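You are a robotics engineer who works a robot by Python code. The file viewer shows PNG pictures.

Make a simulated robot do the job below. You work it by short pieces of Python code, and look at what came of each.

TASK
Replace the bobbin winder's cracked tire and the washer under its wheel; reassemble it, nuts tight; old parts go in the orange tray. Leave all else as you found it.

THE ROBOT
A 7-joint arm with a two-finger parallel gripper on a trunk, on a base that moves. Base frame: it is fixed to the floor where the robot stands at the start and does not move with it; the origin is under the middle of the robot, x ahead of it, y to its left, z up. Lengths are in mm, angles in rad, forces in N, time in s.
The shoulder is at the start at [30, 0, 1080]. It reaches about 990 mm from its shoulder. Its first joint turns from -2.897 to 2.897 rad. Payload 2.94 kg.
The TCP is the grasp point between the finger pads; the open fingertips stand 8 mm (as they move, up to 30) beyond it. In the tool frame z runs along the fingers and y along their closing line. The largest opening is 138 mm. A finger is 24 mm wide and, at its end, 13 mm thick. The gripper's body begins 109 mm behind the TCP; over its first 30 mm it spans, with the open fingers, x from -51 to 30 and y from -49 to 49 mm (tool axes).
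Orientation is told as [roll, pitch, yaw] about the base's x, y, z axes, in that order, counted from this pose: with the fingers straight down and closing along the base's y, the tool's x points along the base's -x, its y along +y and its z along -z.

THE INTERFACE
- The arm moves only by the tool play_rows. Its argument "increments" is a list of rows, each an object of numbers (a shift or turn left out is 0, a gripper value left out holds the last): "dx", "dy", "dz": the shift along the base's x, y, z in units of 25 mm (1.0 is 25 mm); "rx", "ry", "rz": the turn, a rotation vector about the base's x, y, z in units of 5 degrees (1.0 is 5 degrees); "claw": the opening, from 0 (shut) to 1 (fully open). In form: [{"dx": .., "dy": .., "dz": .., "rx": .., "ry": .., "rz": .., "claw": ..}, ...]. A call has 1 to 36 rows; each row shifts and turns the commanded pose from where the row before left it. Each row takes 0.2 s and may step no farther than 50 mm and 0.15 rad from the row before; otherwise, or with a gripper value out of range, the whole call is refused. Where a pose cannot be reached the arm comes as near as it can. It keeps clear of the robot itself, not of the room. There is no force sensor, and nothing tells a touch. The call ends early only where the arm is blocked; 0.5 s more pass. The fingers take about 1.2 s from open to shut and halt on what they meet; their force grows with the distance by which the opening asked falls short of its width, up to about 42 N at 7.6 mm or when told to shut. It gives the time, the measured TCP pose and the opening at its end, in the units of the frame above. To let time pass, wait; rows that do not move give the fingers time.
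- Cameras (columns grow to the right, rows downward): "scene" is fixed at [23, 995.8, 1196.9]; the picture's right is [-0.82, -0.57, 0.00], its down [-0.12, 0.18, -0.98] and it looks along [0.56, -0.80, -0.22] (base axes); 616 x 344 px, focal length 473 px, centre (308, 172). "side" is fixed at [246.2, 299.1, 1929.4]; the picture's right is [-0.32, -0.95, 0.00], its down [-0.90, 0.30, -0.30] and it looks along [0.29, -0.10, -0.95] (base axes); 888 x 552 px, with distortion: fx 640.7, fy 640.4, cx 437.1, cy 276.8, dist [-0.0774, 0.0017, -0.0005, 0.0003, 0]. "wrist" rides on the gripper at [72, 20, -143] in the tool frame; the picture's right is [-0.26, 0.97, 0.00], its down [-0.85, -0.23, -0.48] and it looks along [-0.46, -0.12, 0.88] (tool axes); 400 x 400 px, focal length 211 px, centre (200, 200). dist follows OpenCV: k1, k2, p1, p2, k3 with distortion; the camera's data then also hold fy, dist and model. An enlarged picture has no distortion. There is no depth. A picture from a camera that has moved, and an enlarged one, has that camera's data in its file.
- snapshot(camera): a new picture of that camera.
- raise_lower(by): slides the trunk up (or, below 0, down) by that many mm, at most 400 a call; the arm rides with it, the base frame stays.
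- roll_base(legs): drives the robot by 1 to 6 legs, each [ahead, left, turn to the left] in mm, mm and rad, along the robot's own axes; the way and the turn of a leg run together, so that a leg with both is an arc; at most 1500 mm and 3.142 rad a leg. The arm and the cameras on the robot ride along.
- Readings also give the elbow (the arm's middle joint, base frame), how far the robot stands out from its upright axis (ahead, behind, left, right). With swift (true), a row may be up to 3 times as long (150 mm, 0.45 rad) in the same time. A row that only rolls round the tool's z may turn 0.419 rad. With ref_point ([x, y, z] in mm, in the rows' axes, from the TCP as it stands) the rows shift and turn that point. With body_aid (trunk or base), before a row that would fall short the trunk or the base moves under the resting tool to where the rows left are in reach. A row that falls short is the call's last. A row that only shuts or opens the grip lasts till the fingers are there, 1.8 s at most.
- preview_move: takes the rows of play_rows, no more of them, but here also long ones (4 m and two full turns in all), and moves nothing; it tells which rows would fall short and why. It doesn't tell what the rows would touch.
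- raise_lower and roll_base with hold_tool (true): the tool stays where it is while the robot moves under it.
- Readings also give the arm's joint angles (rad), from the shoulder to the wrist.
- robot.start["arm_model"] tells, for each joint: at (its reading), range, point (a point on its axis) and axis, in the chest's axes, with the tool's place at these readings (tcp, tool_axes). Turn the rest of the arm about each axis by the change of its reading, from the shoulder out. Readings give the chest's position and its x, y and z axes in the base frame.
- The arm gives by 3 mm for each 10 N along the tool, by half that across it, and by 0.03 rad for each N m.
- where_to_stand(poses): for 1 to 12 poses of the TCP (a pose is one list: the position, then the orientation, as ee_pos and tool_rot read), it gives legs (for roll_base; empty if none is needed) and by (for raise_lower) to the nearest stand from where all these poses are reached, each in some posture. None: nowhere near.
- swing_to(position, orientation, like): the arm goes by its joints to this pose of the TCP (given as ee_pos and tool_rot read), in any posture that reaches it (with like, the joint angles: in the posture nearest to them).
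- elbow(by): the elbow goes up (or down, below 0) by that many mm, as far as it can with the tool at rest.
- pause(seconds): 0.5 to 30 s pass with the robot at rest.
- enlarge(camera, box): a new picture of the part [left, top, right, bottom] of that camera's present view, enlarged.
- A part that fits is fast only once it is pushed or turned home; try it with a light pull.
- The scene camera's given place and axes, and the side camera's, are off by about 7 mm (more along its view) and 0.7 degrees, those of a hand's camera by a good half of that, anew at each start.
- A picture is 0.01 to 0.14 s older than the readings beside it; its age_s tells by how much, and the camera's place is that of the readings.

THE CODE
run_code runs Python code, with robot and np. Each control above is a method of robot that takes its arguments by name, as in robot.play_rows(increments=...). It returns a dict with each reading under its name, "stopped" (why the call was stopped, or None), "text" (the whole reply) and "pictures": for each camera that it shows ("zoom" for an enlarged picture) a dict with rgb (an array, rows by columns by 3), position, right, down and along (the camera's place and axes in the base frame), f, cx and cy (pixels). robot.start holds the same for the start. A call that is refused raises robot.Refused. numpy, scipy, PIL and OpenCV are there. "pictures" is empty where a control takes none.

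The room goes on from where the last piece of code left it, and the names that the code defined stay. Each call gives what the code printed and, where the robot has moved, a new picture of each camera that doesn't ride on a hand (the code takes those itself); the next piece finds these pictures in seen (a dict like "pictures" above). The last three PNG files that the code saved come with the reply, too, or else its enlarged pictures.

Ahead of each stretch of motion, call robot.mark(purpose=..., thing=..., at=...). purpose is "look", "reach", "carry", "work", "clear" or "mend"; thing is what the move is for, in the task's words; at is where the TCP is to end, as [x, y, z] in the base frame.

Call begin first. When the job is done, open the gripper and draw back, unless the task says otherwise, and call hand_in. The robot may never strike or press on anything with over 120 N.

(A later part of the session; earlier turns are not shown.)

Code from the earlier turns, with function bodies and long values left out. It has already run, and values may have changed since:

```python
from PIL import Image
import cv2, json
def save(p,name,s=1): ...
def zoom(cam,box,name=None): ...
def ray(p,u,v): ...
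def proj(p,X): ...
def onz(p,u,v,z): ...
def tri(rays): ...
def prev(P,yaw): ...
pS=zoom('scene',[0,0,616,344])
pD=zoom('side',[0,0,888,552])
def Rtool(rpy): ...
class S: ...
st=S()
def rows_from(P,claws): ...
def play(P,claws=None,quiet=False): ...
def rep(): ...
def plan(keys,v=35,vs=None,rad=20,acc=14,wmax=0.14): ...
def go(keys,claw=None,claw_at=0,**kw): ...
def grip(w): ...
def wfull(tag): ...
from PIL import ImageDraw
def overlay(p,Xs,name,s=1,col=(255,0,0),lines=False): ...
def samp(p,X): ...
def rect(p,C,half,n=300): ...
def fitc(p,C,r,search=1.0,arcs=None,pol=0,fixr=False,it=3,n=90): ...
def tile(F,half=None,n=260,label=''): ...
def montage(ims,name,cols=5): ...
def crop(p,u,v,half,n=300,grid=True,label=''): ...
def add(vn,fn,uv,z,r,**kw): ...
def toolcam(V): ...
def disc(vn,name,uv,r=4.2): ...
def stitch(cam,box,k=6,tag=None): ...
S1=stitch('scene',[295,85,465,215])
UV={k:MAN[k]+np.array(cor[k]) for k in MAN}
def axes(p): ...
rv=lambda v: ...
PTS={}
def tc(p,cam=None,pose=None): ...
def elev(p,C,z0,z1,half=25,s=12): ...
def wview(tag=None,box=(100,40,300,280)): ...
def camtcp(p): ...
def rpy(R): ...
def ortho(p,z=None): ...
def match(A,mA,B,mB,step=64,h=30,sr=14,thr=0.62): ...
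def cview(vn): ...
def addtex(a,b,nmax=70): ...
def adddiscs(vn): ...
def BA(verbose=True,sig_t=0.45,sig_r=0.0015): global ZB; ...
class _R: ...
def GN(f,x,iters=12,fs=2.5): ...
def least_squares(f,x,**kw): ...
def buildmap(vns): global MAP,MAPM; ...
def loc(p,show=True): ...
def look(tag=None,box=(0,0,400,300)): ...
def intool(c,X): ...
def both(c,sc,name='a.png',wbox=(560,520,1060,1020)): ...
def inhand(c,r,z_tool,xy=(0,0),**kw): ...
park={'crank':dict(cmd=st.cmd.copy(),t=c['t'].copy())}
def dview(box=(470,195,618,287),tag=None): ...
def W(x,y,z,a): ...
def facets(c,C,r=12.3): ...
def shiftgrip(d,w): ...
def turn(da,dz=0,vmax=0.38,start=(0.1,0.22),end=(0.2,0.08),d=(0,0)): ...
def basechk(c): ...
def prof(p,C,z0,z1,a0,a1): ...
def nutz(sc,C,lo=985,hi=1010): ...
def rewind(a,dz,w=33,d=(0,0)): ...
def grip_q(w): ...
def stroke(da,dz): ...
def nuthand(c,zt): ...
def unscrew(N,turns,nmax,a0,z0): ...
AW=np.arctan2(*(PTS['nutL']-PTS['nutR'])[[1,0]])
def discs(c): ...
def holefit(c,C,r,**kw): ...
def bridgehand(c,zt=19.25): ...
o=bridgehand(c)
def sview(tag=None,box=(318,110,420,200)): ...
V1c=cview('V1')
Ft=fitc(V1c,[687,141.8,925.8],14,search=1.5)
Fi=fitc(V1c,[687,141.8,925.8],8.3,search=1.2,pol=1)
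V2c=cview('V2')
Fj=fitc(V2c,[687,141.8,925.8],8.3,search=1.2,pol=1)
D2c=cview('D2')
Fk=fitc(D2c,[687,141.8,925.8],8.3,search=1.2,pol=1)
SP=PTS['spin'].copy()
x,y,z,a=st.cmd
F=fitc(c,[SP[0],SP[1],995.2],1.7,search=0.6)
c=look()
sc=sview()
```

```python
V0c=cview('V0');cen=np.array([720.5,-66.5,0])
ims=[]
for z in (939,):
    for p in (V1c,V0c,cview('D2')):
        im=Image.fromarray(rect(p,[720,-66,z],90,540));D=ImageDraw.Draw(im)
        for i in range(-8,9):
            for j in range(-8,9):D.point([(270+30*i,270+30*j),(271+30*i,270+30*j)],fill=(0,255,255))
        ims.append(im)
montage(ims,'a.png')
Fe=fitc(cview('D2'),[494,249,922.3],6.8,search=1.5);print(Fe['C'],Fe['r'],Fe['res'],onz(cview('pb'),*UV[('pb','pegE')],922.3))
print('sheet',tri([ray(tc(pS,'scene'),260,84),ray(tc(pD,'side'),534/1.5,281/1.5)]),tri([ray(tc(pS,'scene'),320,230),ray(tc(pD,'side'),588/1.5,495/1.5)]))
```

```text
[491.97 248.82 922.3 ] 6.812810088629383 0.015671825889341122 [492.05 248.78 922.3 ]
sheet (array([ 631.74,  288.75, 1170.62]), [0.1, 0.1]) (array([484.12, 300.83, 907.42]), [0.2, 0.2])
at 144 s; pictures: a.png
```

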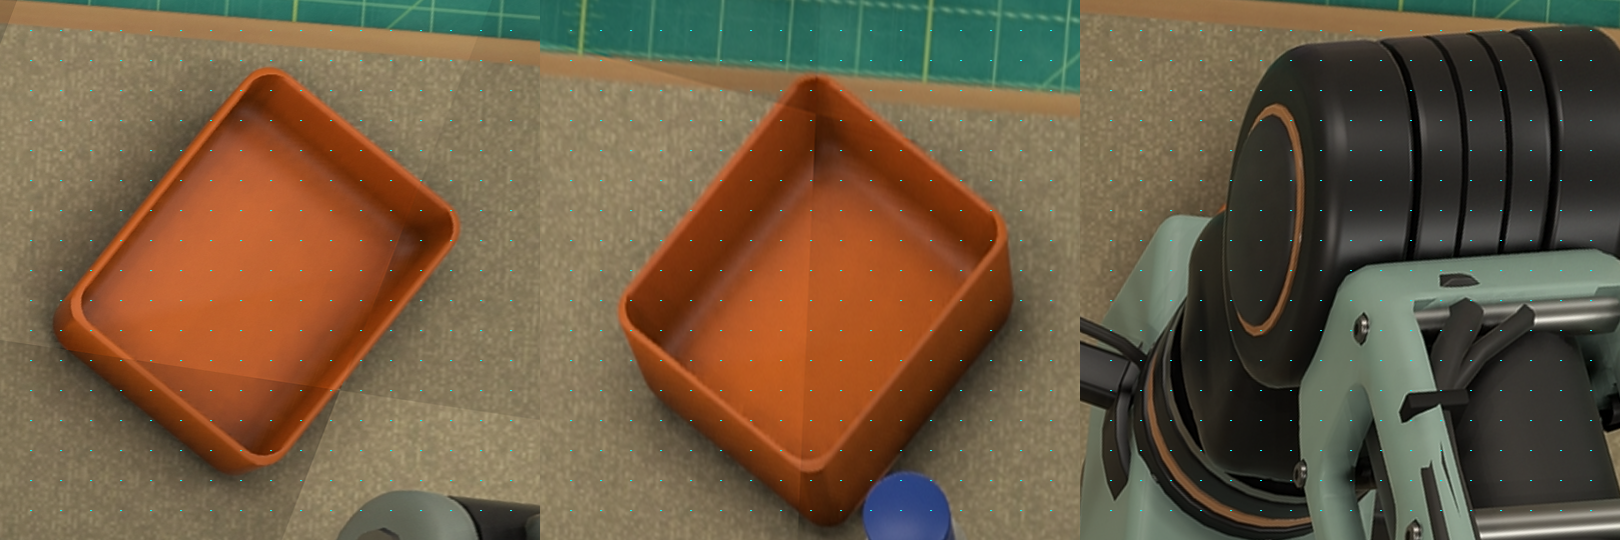

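```python
PTS['pegE']=np.array([492.0,248.8,922.3])
robot.mark(purpose='carry',thing='cracked tire',at=[700,-70,944])
x,y,z,a=st.cmd;AT=0.865
keys=[[x-0.3,y,1000,a],[x-0.3,y,1026,a],[x+14,y-5,1040,a-0.06],W(697,-68,1005,AT+0.02),W(700,-70,965,AT),W(700,-70,943.7,AT)]
Pn=plan(keys,vs=[7,16,25,35,25,8],rad=[0,0,10,25,0,0]);print(len(Pn),robot.preview_move(increments=rows_from(Pn,[None]*len(Pn)))['text'])
play(Pn)
c=look();sc=sview(box=(290,120,392,205));both(c,sc,wbox=(450,400,1150,1100));print(st.last['text'])
```

```text
16 every row is in reach
t 147.4 cmd [702.2  -69.9  943.8    0.86] ee [699.7, -70.1, 944.5] err [-2.5 -0.2  0.7] rot [-0.002, -0.002, 0.868] w 28.0 j7 -0.89
tcp [700.04 -69.3  944.7 ] vs cmd [-2.16  0.6   0.9 ] rpy [ -1.5  -0.1 867. ] vs read [0.34 0.8  0.2 ] n 217 res 0.009 sd [0.01 0.01 0.01]
time: 147.4
ee_pos: [699.7, -70.1, 944.5]
tool_rot: [-0.002, -0.002, 0.868]
gripper_width: 28.0
joint angles: [0.195, 1.023, 0.26, 0.724, -0.223, 1.412, -0.89]
elbow: [351.3, -56.2, 1239.9]
joints allow a turn about the tool's z of: [4.189, -2.269]
trunk travel left (down, up): [-300.0, 154.0]
robot x, y, heading: [0.3, 1.2, 0.008]
stands out: [756.0, 283.0, 283.0, 283.0]
chest position: [0.2, -0.1, 1079.4]
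chest axes: [[1.0, 0.0, 0.0004], [0.0, 1.0, -0.0001], [-0.0004, 0.0001, 1.0]]
at 147 s; pictures: scene, side, a.png
```

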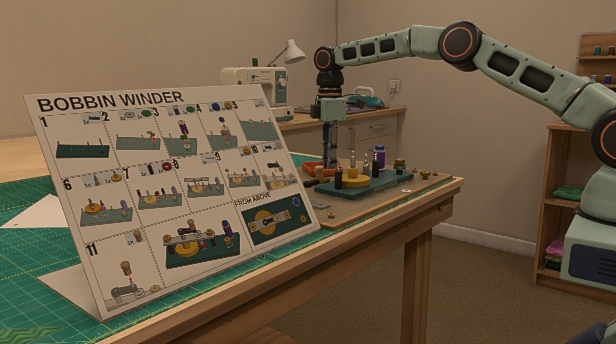

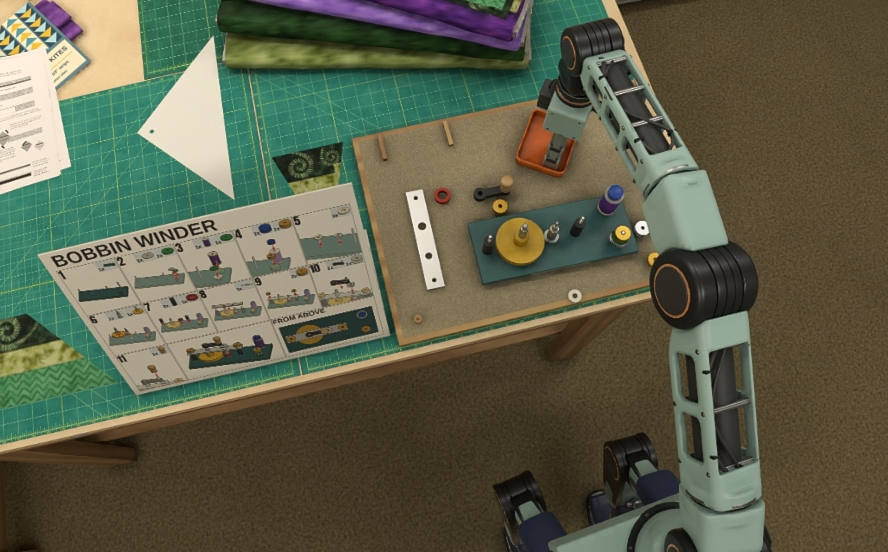

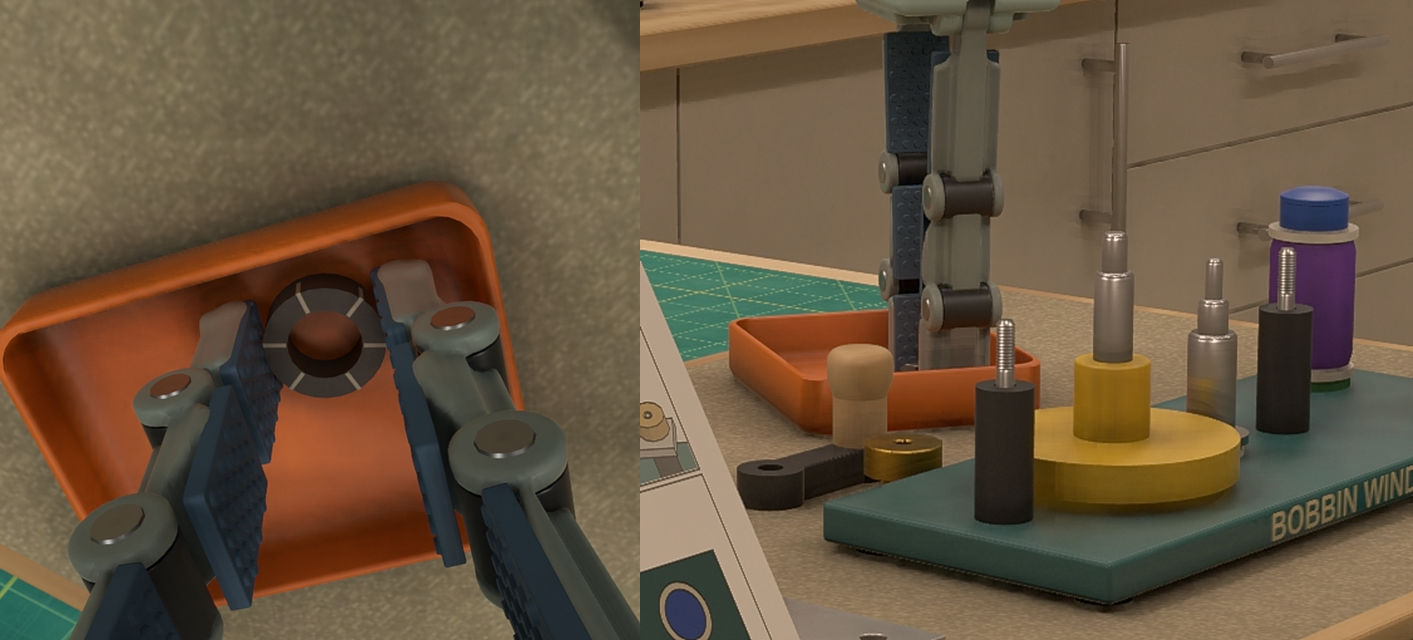

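```python
robot.mark(purpose='clear',thing='cracked tire',at=[700,-70,1000])
grip(35)
SH=PTS['shaft'].copy();robot.mark(purpose='reach',thing='wheel',at=[SH[0],SH[1],976])
x,y,z,a=st.cmd
go([[x,y,975,a],[x-25,y+20,1052,a],W(SH[0]+2,SH[1]-2,1062,a),W(SH[0],SH[1],1025,a),W(SH[0],SH[1],995,a),W(SH[0],SH[1],976.3,a)],vs=[22,35,35,25,20,10],rad=[10,30,15,0,0,0],claw=38,claw_at=0.3)
c=look('V19');F=fitc(c,[SH[0],SH[1],947.0],40,search=1.5,arcs=[(170,330)]);print(F['C'],F['r'],F['res'],intool(c,F['C']),F['C'][:2]-c['t'][:2])
F2=fitc(c,[SH[0],SH[1],1011.2],2.6,search=0.8);print('tip',F2['C'],F2['r'],intool(c,F2['C']))
sc=sview();both(c,sc,wbox=(450,400,1150,1100))
```

```text
t 147.9 cmd [702.2  -69.9  943.8    0.86] ee [699.9, -70.3, 944.7] err [-2.3 -0.4  0.9] rot [-0.004, -0.001, 0.866] w 34.8 j7 -0.89
t 151.1 cmd [561.28  50.28 976.4    0.86] ee [560.1, 49.7, 975.3] err [-1.18 -0.58 -1.1 ] rot [0.002, 0.002, 0.866] w 37.9 j7 -0.651
tcp [558.58  50.58 975.52] vs cmd [-2.7   0.3  -0.88] rpy [  2.1   2.8 865.9] vs read [-1.52  0.88  0.22] n 199 res 0.008 sd [0.01 0.01 0.01]
[559.24  50.27 947.  ] 40.03782286911318 0.010082369418513041 [-0.28 -0.77 28.52] [ 0.67 -0.31]
tip [ 559.09   50.2  1011.2 ] 2.3505863243636957 [  0.05  -0.56 -35.68]
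at 151 s; pictures: scene, side, a.png
```

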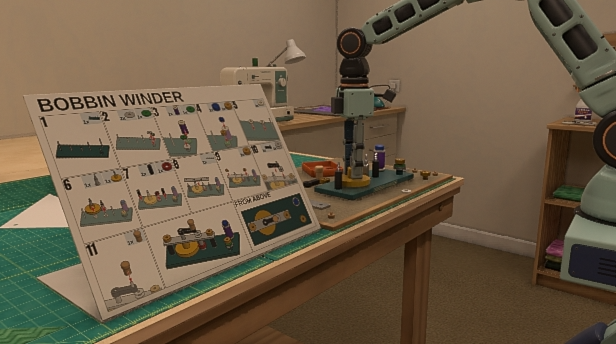

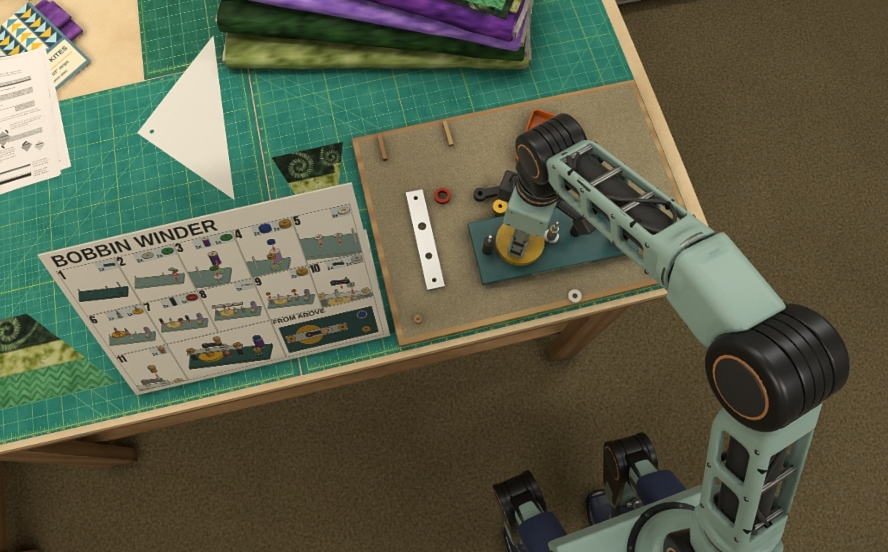

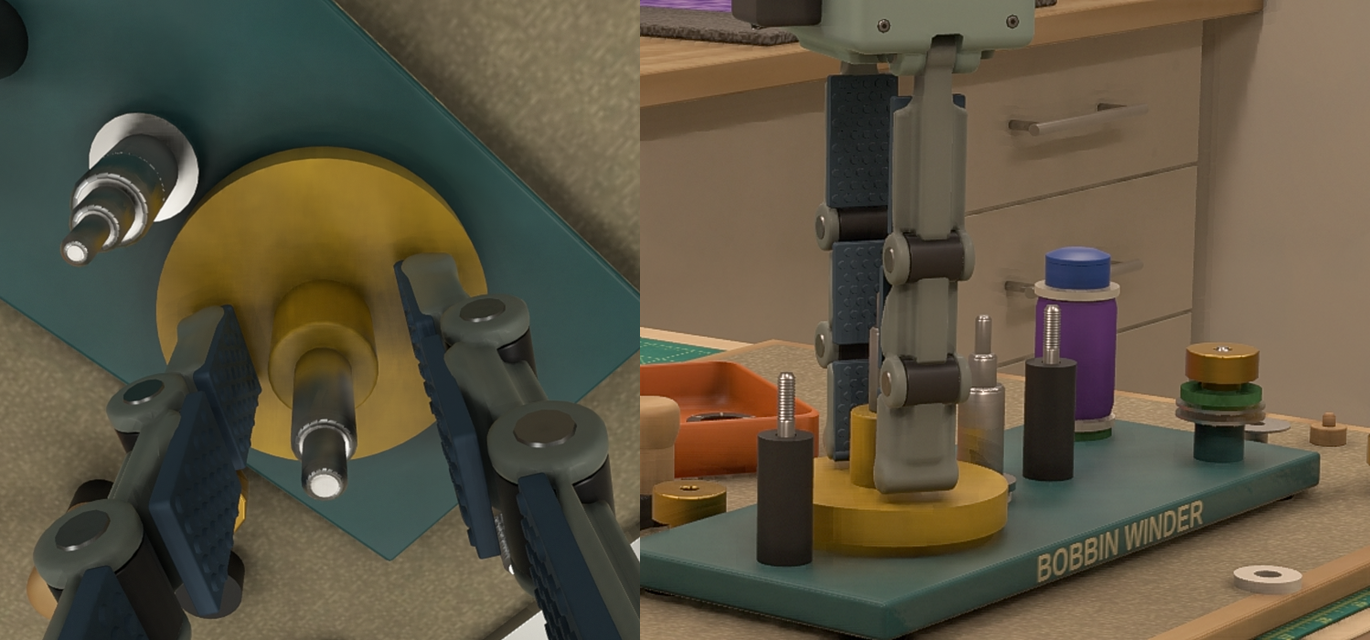

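```python
shiftgrip([0.25,-0.1,0],0)
def wheelhand(c,zt):
    X=c['t']+c['R']@np.array([0,0,zt]);F=fitc(c,X,40,search=1.5,arcs=[(170,330)],fixr=False)
    X=c['t']+c['R']@np.array([0,0,zt-64.2]);F2=fitc(c,X,2.35,search=1.0)
    print('rim',F['C'],'r %.2f'%F['r'],intool(c,F['C']),'tip',F2['C'],'r %.2f'%F2['r'],intool(c,F2['C']));return F,F2
c=look();wheel_grip=c;ZW=c['t'][2]-947.0;wheelhand(c,ZW)
robot.mark(purpose='carry',thing='wheel',at=[492,249,963])
go([st.cmd+[0,0,30,0]],v=6)
c=look();wheelhand(c,ZW);sc=sview();both(c,sc,wbox=(450,400,1150,1100));elev(sc,SH,925,985,45,11).save('b.png')
```

```text
t 152.0 cmd [561.53  50.18 976.4    0.86] ee [559.8, 48.1, 976.0] err [-1.73 -2.08 -0.4 ] rot [0.002, 0.002, 0.866] w 23.6 j7 -0.653
tcp [559.11  49.76 975.61] vs cmd [-2.42 -0.42 -0.79] rpy [  1.8   2.5 865.9] vs read [-0.69  1.66 -0.39] n 211 res 0.009 sd [0.01 0.01 0.01]
rim [559.4   50.12 947.  ] r 40.00 [-0.54 -0.04 28.61] tip [ 559.4    50.02 1011.2 ] r 2.35 [ -0.3    0.   -35.59]
t 153.7 cmd [ 561.53   50.18 1006.4     0.86] ee [560.5, 49.8, 1006.5] err [-1.03 -0.38  0.1 ] rot [0.002, 0.002, 0.866] w 23.6 j7 -0.66
tcp [ 559.99   50.76 1005.97] vs cmd [-1.54  0.58 -0.43] rpy [  1.9   2.4 866.1] vs read [-0.51  0.96 -0.53] n 240 res 0.009 sd [0.01 0.01 0.01]
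rim [560.3   51.12 977.36] r 39.99 [-0.55 -0.05 28.61] tip [ 560.3    51.02 1041.56] r 2.35 [ -0.31  -0.   -35.59]
at 154 s; pictures: scene, side, a.png, b.png
```

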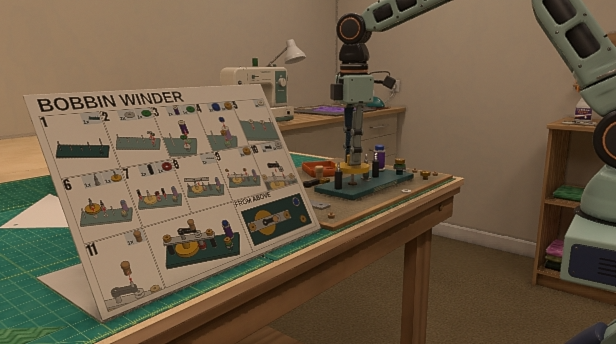

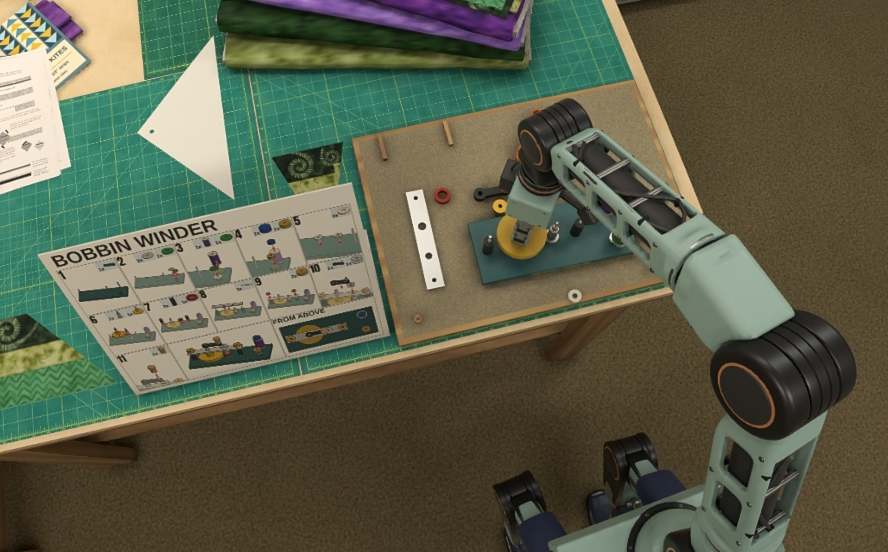

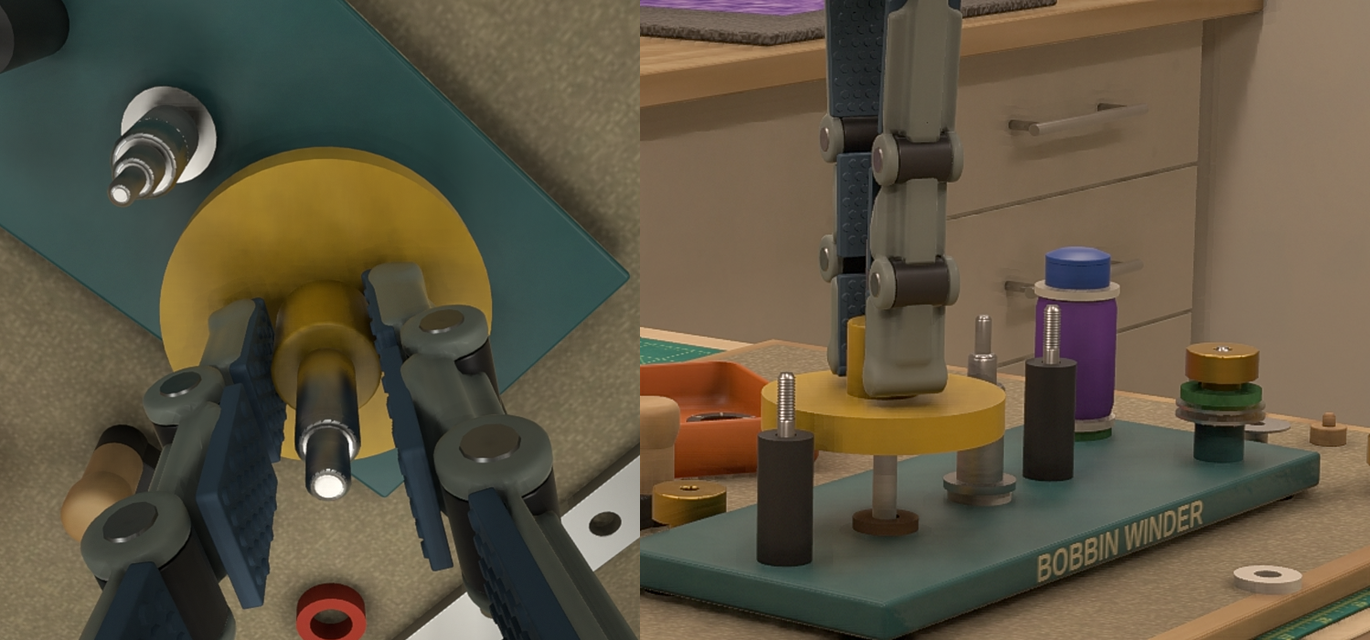

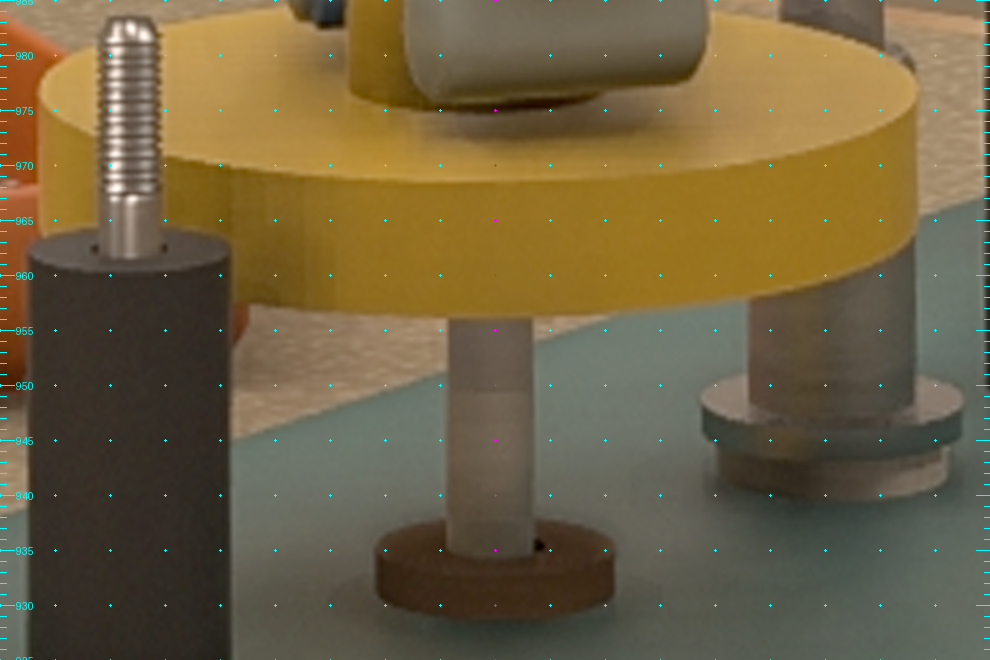

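```python
P=PTS['pegE'];x,y,z,a=st.cmd;OFF=np.array([-2.0,-0.1,-0.3,0])
go([[x,y,1040,a],[x-4,y+12,1052,a],W(P[0]+6,P[1]-25,1040,a),W(P[0]-.4,P[1]-.4,1000,a),W(P[0]-.4,P[1]-.4,984,a),W(P[0]-.4,P[1]-.4,971.5,a)],vs=[14,22,35,25,18,7],rad=[0,8,30,15,0,0])
c=look();F,F2=wheelhand(c,ZW);print(F['C'][:2]-P[:2]);sc=sview(box=(280,165,382,245));both(c,sc,wbox=(450,400,1150,1100))
sc=sview();d=dview();montage([elev(sc,SH,925,975,20,12),Image.fromarray(rect(d,[SH[0],SH[1],935.2],25,600))],'b.png')
```

```text
t 156.8 cmd [493.6  248.5  971.8    0.86] ee [492.3, 248.6, 971.5] err [-1.3  0.1 -0.3] rot [0.002, 0.002, 0.866] w 23.6 j7 -0.208
tcp [491.47 249.29 970.81] vs cmd [-2.13  0.79 -0.99] rpy [  1.9   2.7 865.9] vs read [-0.83  0.69 -0.69] n 142 res 0.010 sd [0.01 0.01 0.02]
rim [491.76 249.66 942.2 ] r 39.99 [-0.54 -0.04 28.61] tip [ 491.81  249.55 1006.4 ] r 2.34 [ -0.32  -0.03 -35.59]
[-0.24  0.86]
at 157 s; pictures: scene, side, a.png, b.png
```

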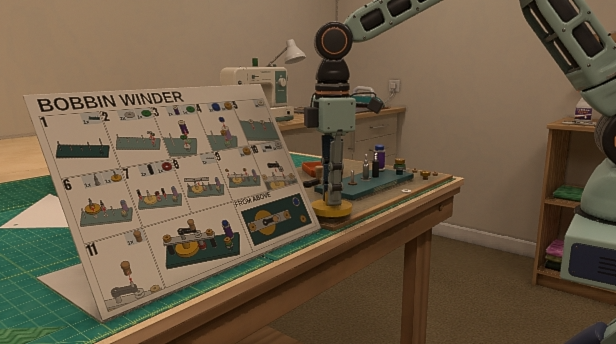

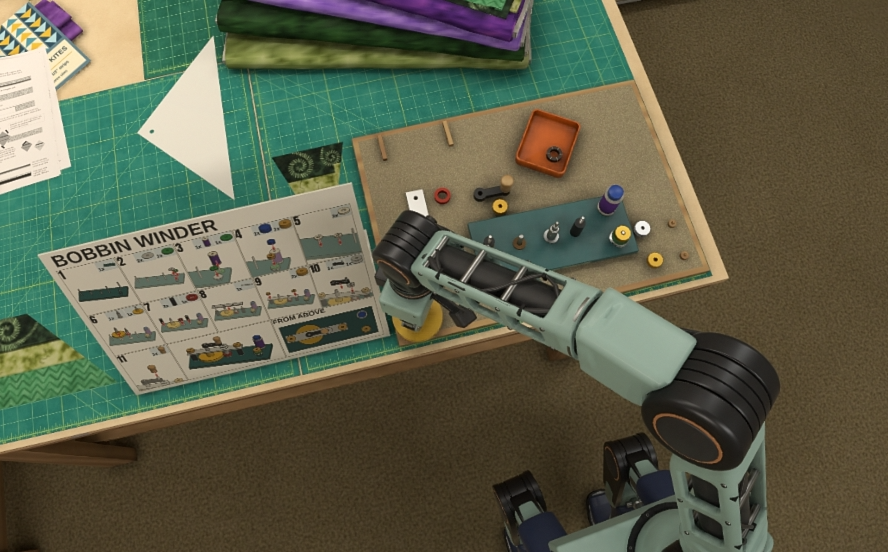

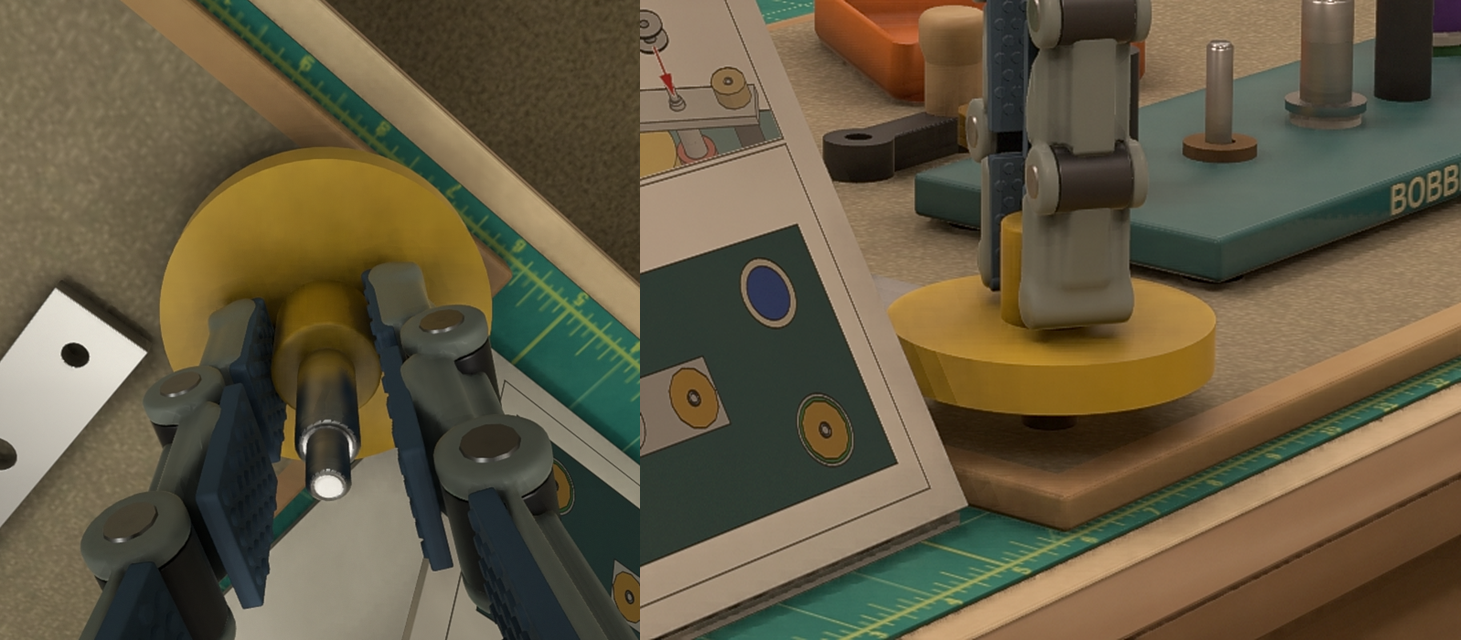

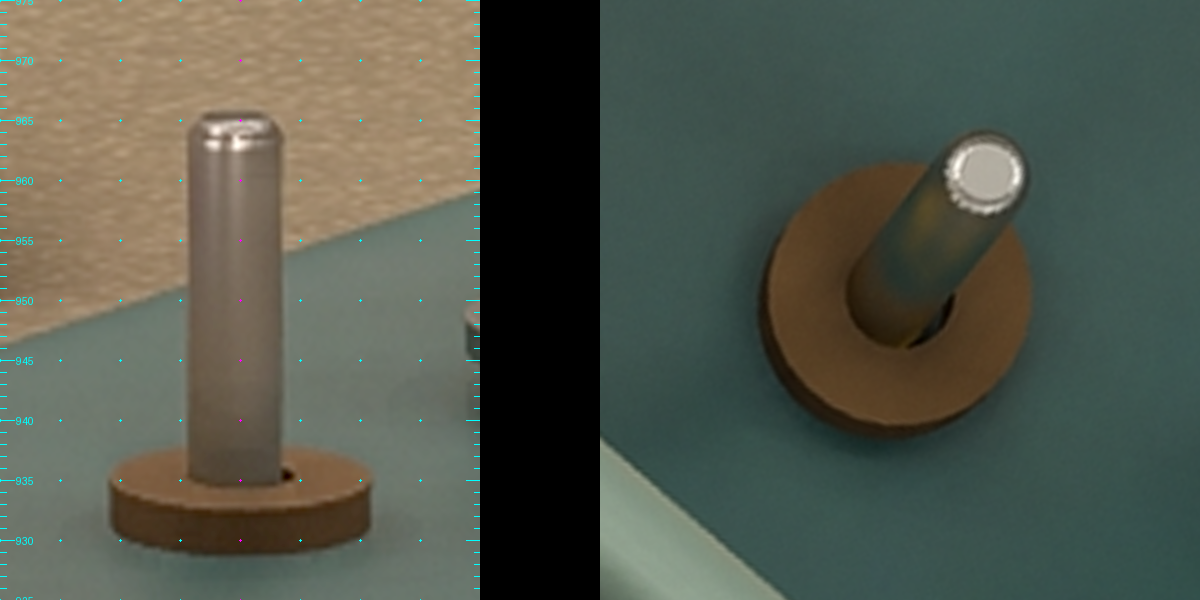

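```python
x,y,z,a=st.cmd;x+=0.2;y-=0.4
play([[x,y,z-1.5,a],[x,y,z-4.5,a],[x,y,z-7.3,a],[x,y,962.8,a]])
c=look();F,F2=wheelhand(c,ZW);print(F['C'][:2]-P[:2])
assert c['t'][2]<963.8
park['wheel']=dict(cmd=st.cmd.copy(),t=c['t'].copy())
robot.mark(purpose='clear',thing='wheel',at=[P[0],P[1],1030])
grip(36);c=look();F,F2=wheelhand(c,c['t'][2]-934.3);park['wheel'].update(C=F['C'],tip=F2['C'])
PIN=np.array([559.2,50.6,965.3]);WO=np.array([559.15,50.1,935.2])
robot.mark(purpose='reach',thing='old washer',at=[WO[0],WO[1],956.6])
OFF=np.array([-2.1,-0.1,-0.4,0]);x,y,z,a=st.cmd
go([[x,y,1018,a],[x+6,y-20,1040,a],W(WO[0]-2,WO[1]+10,1040,a),W(WO[0],WO[1],1005,a),W(WO[0],WO[1],975,a),W(WO[0],WO[1],959.5,a)],vs=[22,30,35,25,20,8],rad=[0,12,20,0,0,0],claw=32,claw_at=0.4)
c=look('V20');F=fitc(c,WO,11,search=1.0,arcs=[(130,330)]);print(F['C'],F['r'],F['res'],intool(c,F['C']),F['C'][:2]-c['t'][:2])
F2=fitc(c,PIN,2.4,search=0.7);print('pin',F2['C'],F2['r'],intool(c,F2['C']))
sc=sview();both(c,sc);montage([tile(F,n=400),tile(F2,n=400),elev(sc,WO,925,958,25,12)],'b.png')
```

```text
t 157.9 cmd [493.8  248.1  962.8    0.86] ee [492.5, 246.6, 963.4] err [-1.3 -1.5  0.6] rot [0.002, 0.002, 0.866] w 23.6 j7 -0.208
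tcp [491.59 247.94 962.69] vs cmd [-2.21 -0.16 -0.11] rpy [  1.7   3.  865.9] vs read [-0.91  1.34 -0.71] n 123 res 0.010 sd [0.01 0.01 0.03]
rim [491.88 248.28 934.08] r 39.97 [-0.53 -0.05 28.61] tip [491.94 248.21 998.28] r 2.34 [ -0.32  -0.03 -35.59]
[-0.12 -0.52]
t 158.4 cmd [493.8  248.1  962.8    0.86] ee [492.6, 246.6, 963.5] err [-1.2 -1.5  0.7] rot [0.002, 0.002, 0.866] w 35.9 j7 -0.208
tcp [491.71 248.01 962.78] vs cmd [-2.09 -0.09 -0.02] rpy [  1.5   2.8 865.9] vs read [-0.89  1.41 -0.72] n 115 res 0.010 sd [0.01 0.01 0.03]
rim [491.79 248.3  934.3 ] r 39.98 [-0.35  0.09 28.48] tip [491.62 248.22 998.5 ] r 2.33 [  0.     0.26 -35.72]
t 161.9 cmd [561.25  50.2  959.9    0.86] ee [558.2, 50.6, 960.8] err [-3.05  0.4   0.9 ] rot [0.002, 0.0, 0.866] w 32.0 j7 -0.642
tcp [558.17  50.26 960.31] vs cmd [-3.08  0.06  0.41] rpy [  1.6   1.  866.2] vs read [-0.03 -0.34 -0.49] n 177 res 0.009 sd [0.01 0.01 0.01]
[559.09  50.28 935.2 ] 10.956706884973903 0.029183030289296162 [-0.64 -0.73 25.1 ] [0.92 0.02]
pin [559.37  50.75 965.3 ] 2.3602840281973014 [-1.15 -0.59 -5.  ]
at 162 s; pictures: scene, side, a.png, b.png
```

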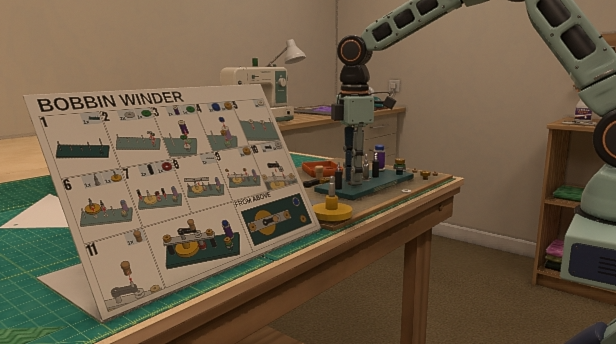

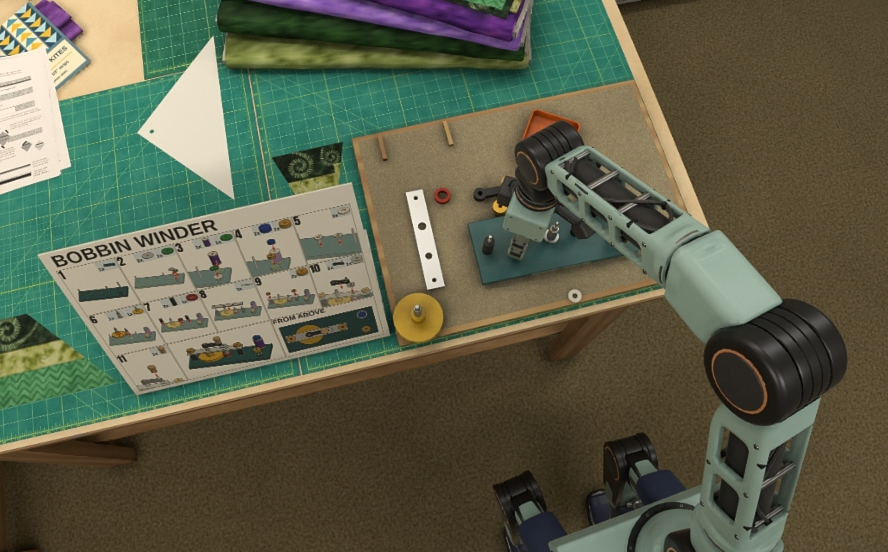

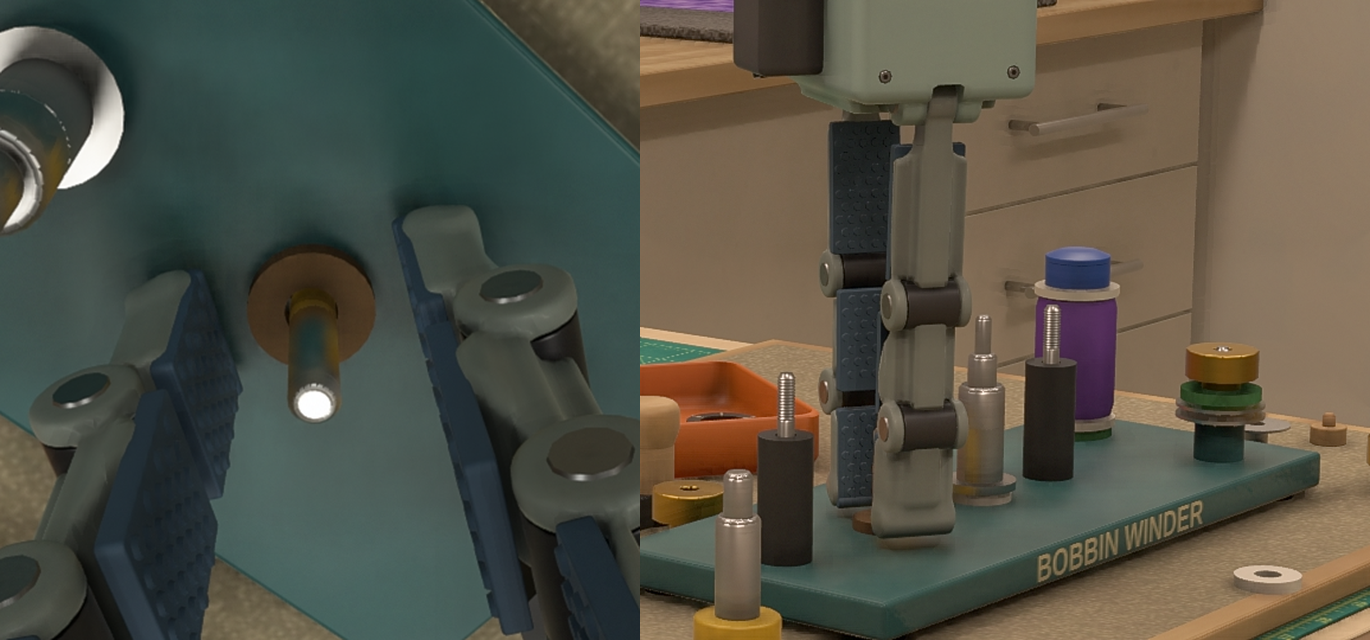

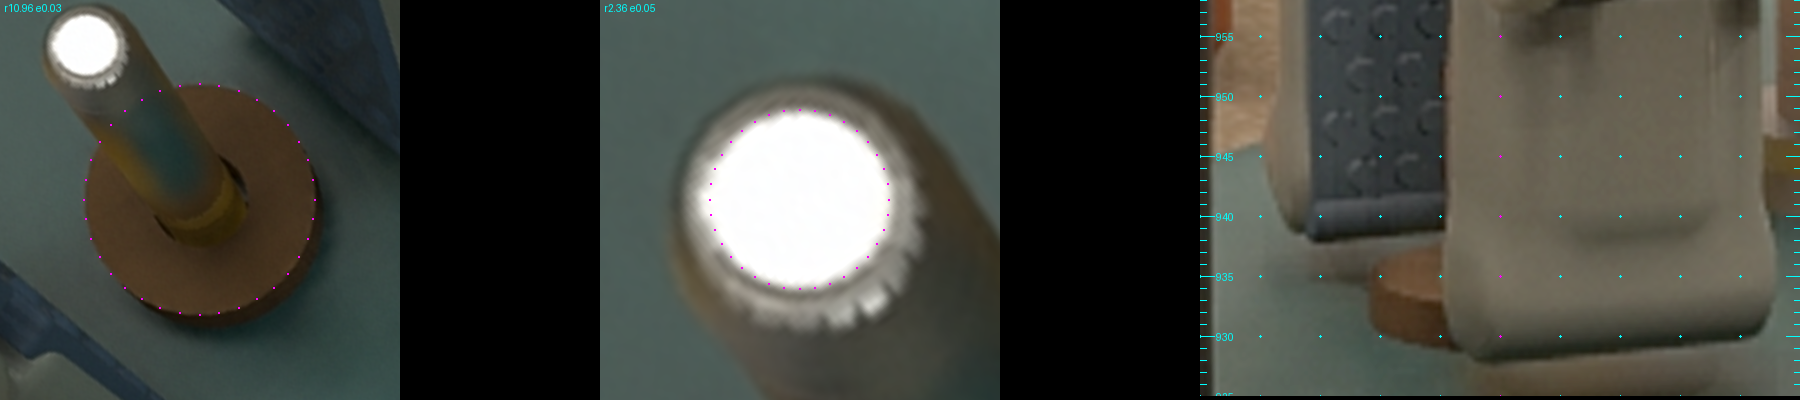

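```python
PIN=np.array([559.3,50.65,965.4]);WO=F['C'].copy();a=st.cmd[3]
play([[561.45,50.3,958.2,a],[561.45,50.3,956.8,a]])
c=look();print(intool(c,WO),WO[:2]-c['t'][:2]);d=WO[:2]-c['t'][:2];dz=956.45-c['t'][2];print(dz)
if np.abs(d).max()<0.9 and abs(dz)<0.9:
    shiftgrip([d[0]*0.7,d[1]*0.7,dz*0.7],17.5)
    c=look();ZWa=c['t'][2]-935.2;F,h=inhand(c,11,ZWa,arcs=[(130,330)]);print(h,F['r'])
sc=sview();both(c,sc)
```

```text
t 162.6 cmd [561.45  50.3  956.8    0.86] ee [559.9, 49.7, 957.9] err [-1.55 -0.6   1.1 ] rot [0.002, 0.0, 0.866] w 32.0 j7 -0.641
tcp [558.45  50.31 957.05] vs cmd [-3.    0.01  0.25] rpy [  1.4   0.7 866. ] vs read [-1.45  0.61 -0.85] n 167 res 0.008 sd [0.01 0.01 0.01]
[-0.41 -0.54 21.85] [ 0.64 -0.03]
-0.6036171497738678
t 163.2 cmd [561.9   50.28 956.38   0.86] ee [560.1, 49.8, 957.6] err [-1.8  -0.48  1.22] rot [0.001, 0.0, 0.866] w 21.7 j7 -0.639
tcp [559.34  50.71 956.45] vs cmd [-2.56  0.43  0.07] rpy [  0.4   0.6 865.9] vs read [-0.76  0.91 -1.15] n 168 res 0.009 sd [0.01 0.01 0.01]
[ 0.49 -0.06 21.25] 10.878827144722145
at 163 s; pictures: scene, side, a.png
```

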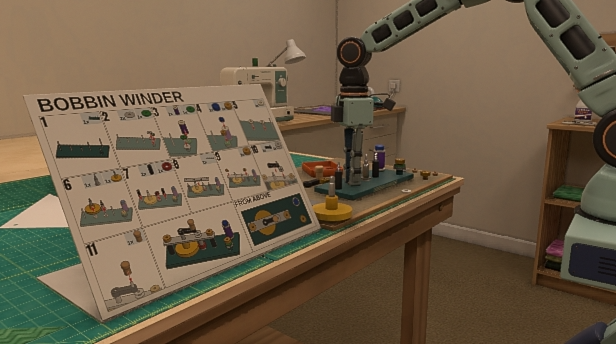

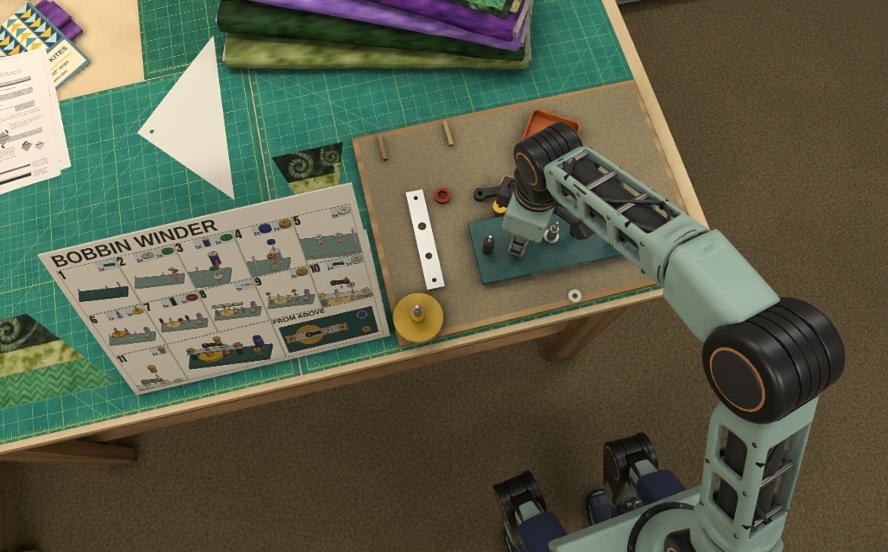

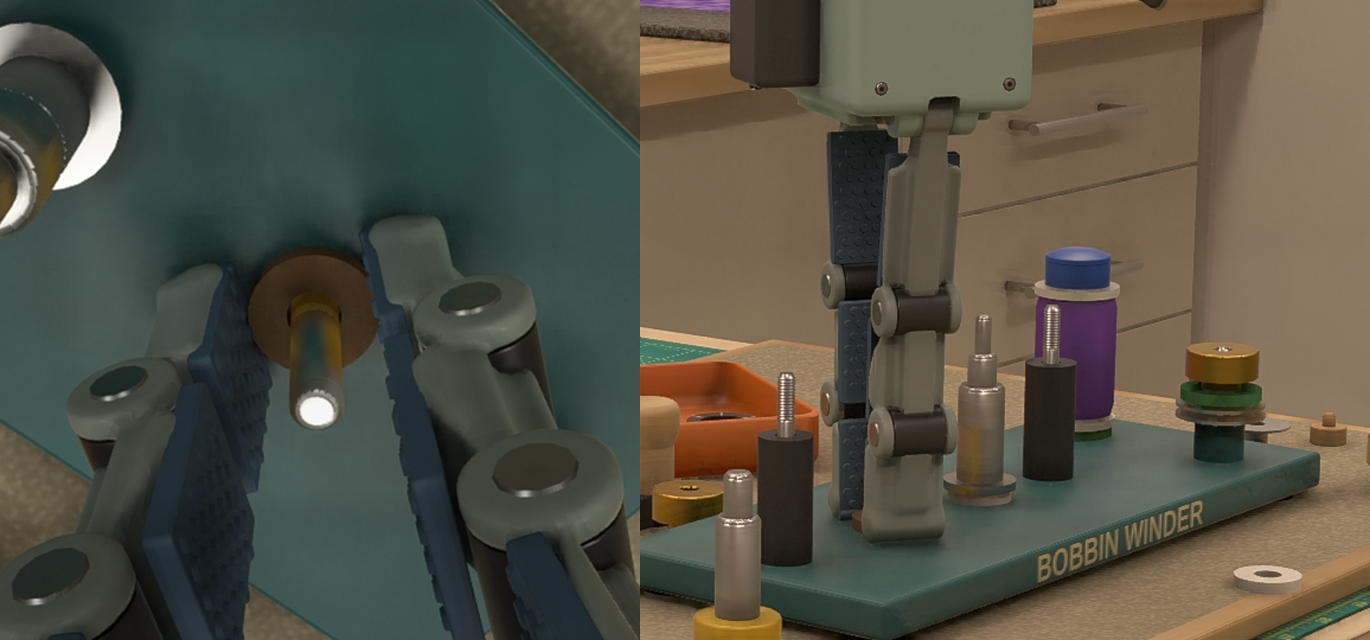

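```python
robot.mark(purpose='carry',thing='old washer',at=[716,-44,944])
go([st.cmd+[0,0,38,0]],v=6)
c=look();F,h=inhand(c,11,ZWa,arcs=[(130,330)]);print(h,F['r']);sc=sview();both(c,sc)
```

```text
t 165.0 cmd [561.9   50.28 994.38   0.86] ee [559.9, 49.4, 994.4] err [-2.   -0.88  0.02] rot [0.001, 0.0, 0.866] w 21.7 j7 -0.651
tcp [559.25  50.52 993.83] vs cmd [-2.65  0.24 -0.55] rpy [ -0.1   0.3 865.7] vs read [-0.65  1.12 -0.57] n 210 res 0.009 sd [0.01 0.01 0.01]
[ 0.4  -0.03 21.25] 10.934602064085134
at 165 s; pictures: scene, side, a.png
```

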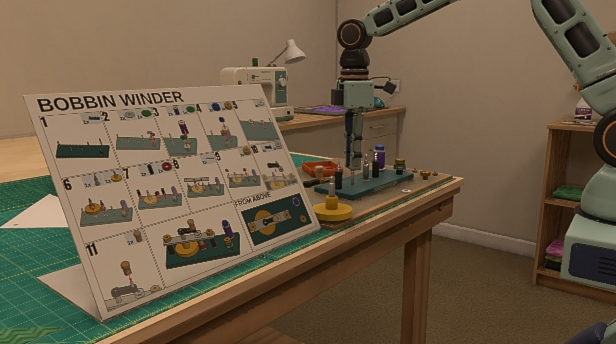

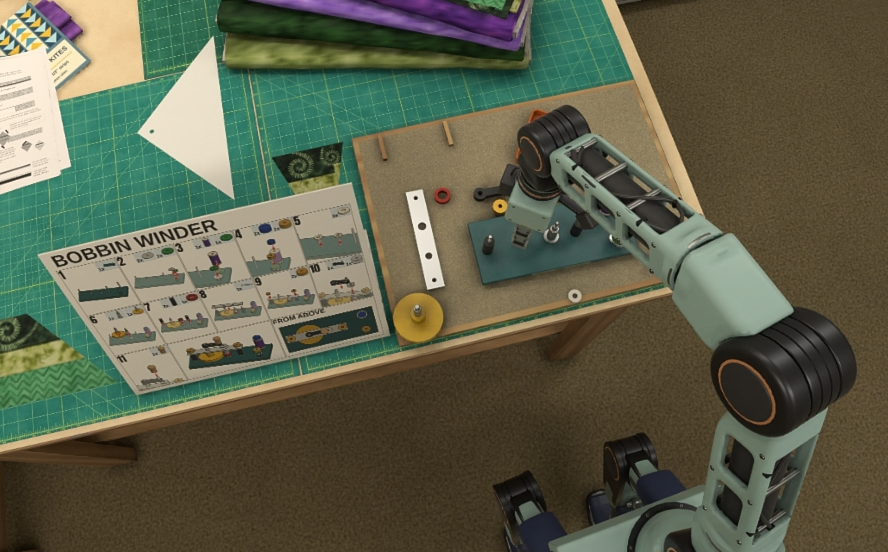

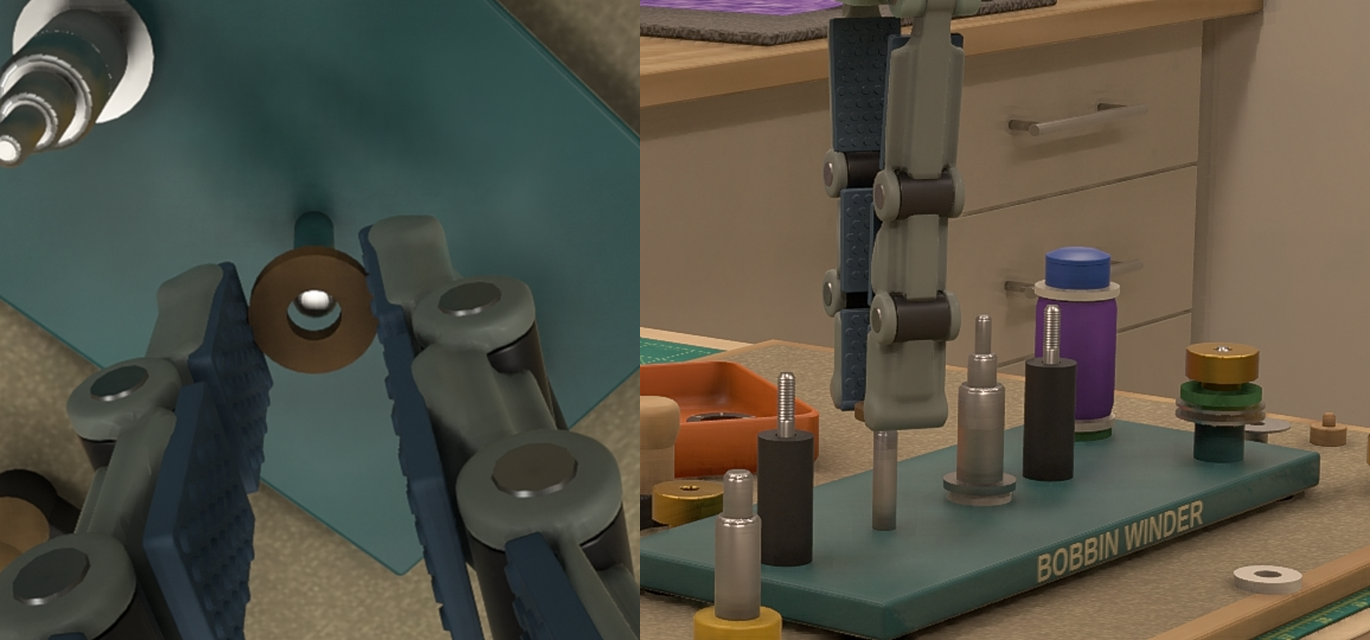

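```python
x,y,z,a=st.cmd;OFF=np.array([-2.2,0.2,0.3,0])
keys=[[x+2,y,1012,a],[x+30,y-10,1022,a],W(714,-41,1005,a),W(717,-42.5,965,a),W(717,-42.5,944.1,a)]
Pn=plan(keys,vs=[20,30,35,25,8],rad=[9,15,25,0,0]);print(len(Pn),robot.preview_move(increments=rows_from(Pn,[None]*len(Pn)))['text'])
play(Pn)
c=look();F,h=inhand(c,11,ZWa,arcs=[(130,330)]);print(h,F['r']);sc=sview(box=(290,120,392,205));both(c,sc,wbox=(450,400,1150,1100))
```

```text
12 every row is in reach
t 167.6 cmd [719.2  -42.7  943.8    0.86] ee [716.6, -43.8, 945.2] err [-2.6 -1.1  1.4] rot [0.001, 0.0, 0.866] w 21.7 j7 -0.866
tcp [715.49 -42.54 944.32] vs cmd [-3.71  0.16  0.52] rpy [ -1.1   0.4 865.8] vs read [-1.11  1.26 -0.88] n 188 res 0.010 sd [0.01 0.01 0.01]
[ 0.42 -0.   21.25] 10.919048561838824
at 168 s; pictures: scene, side, a.png
```

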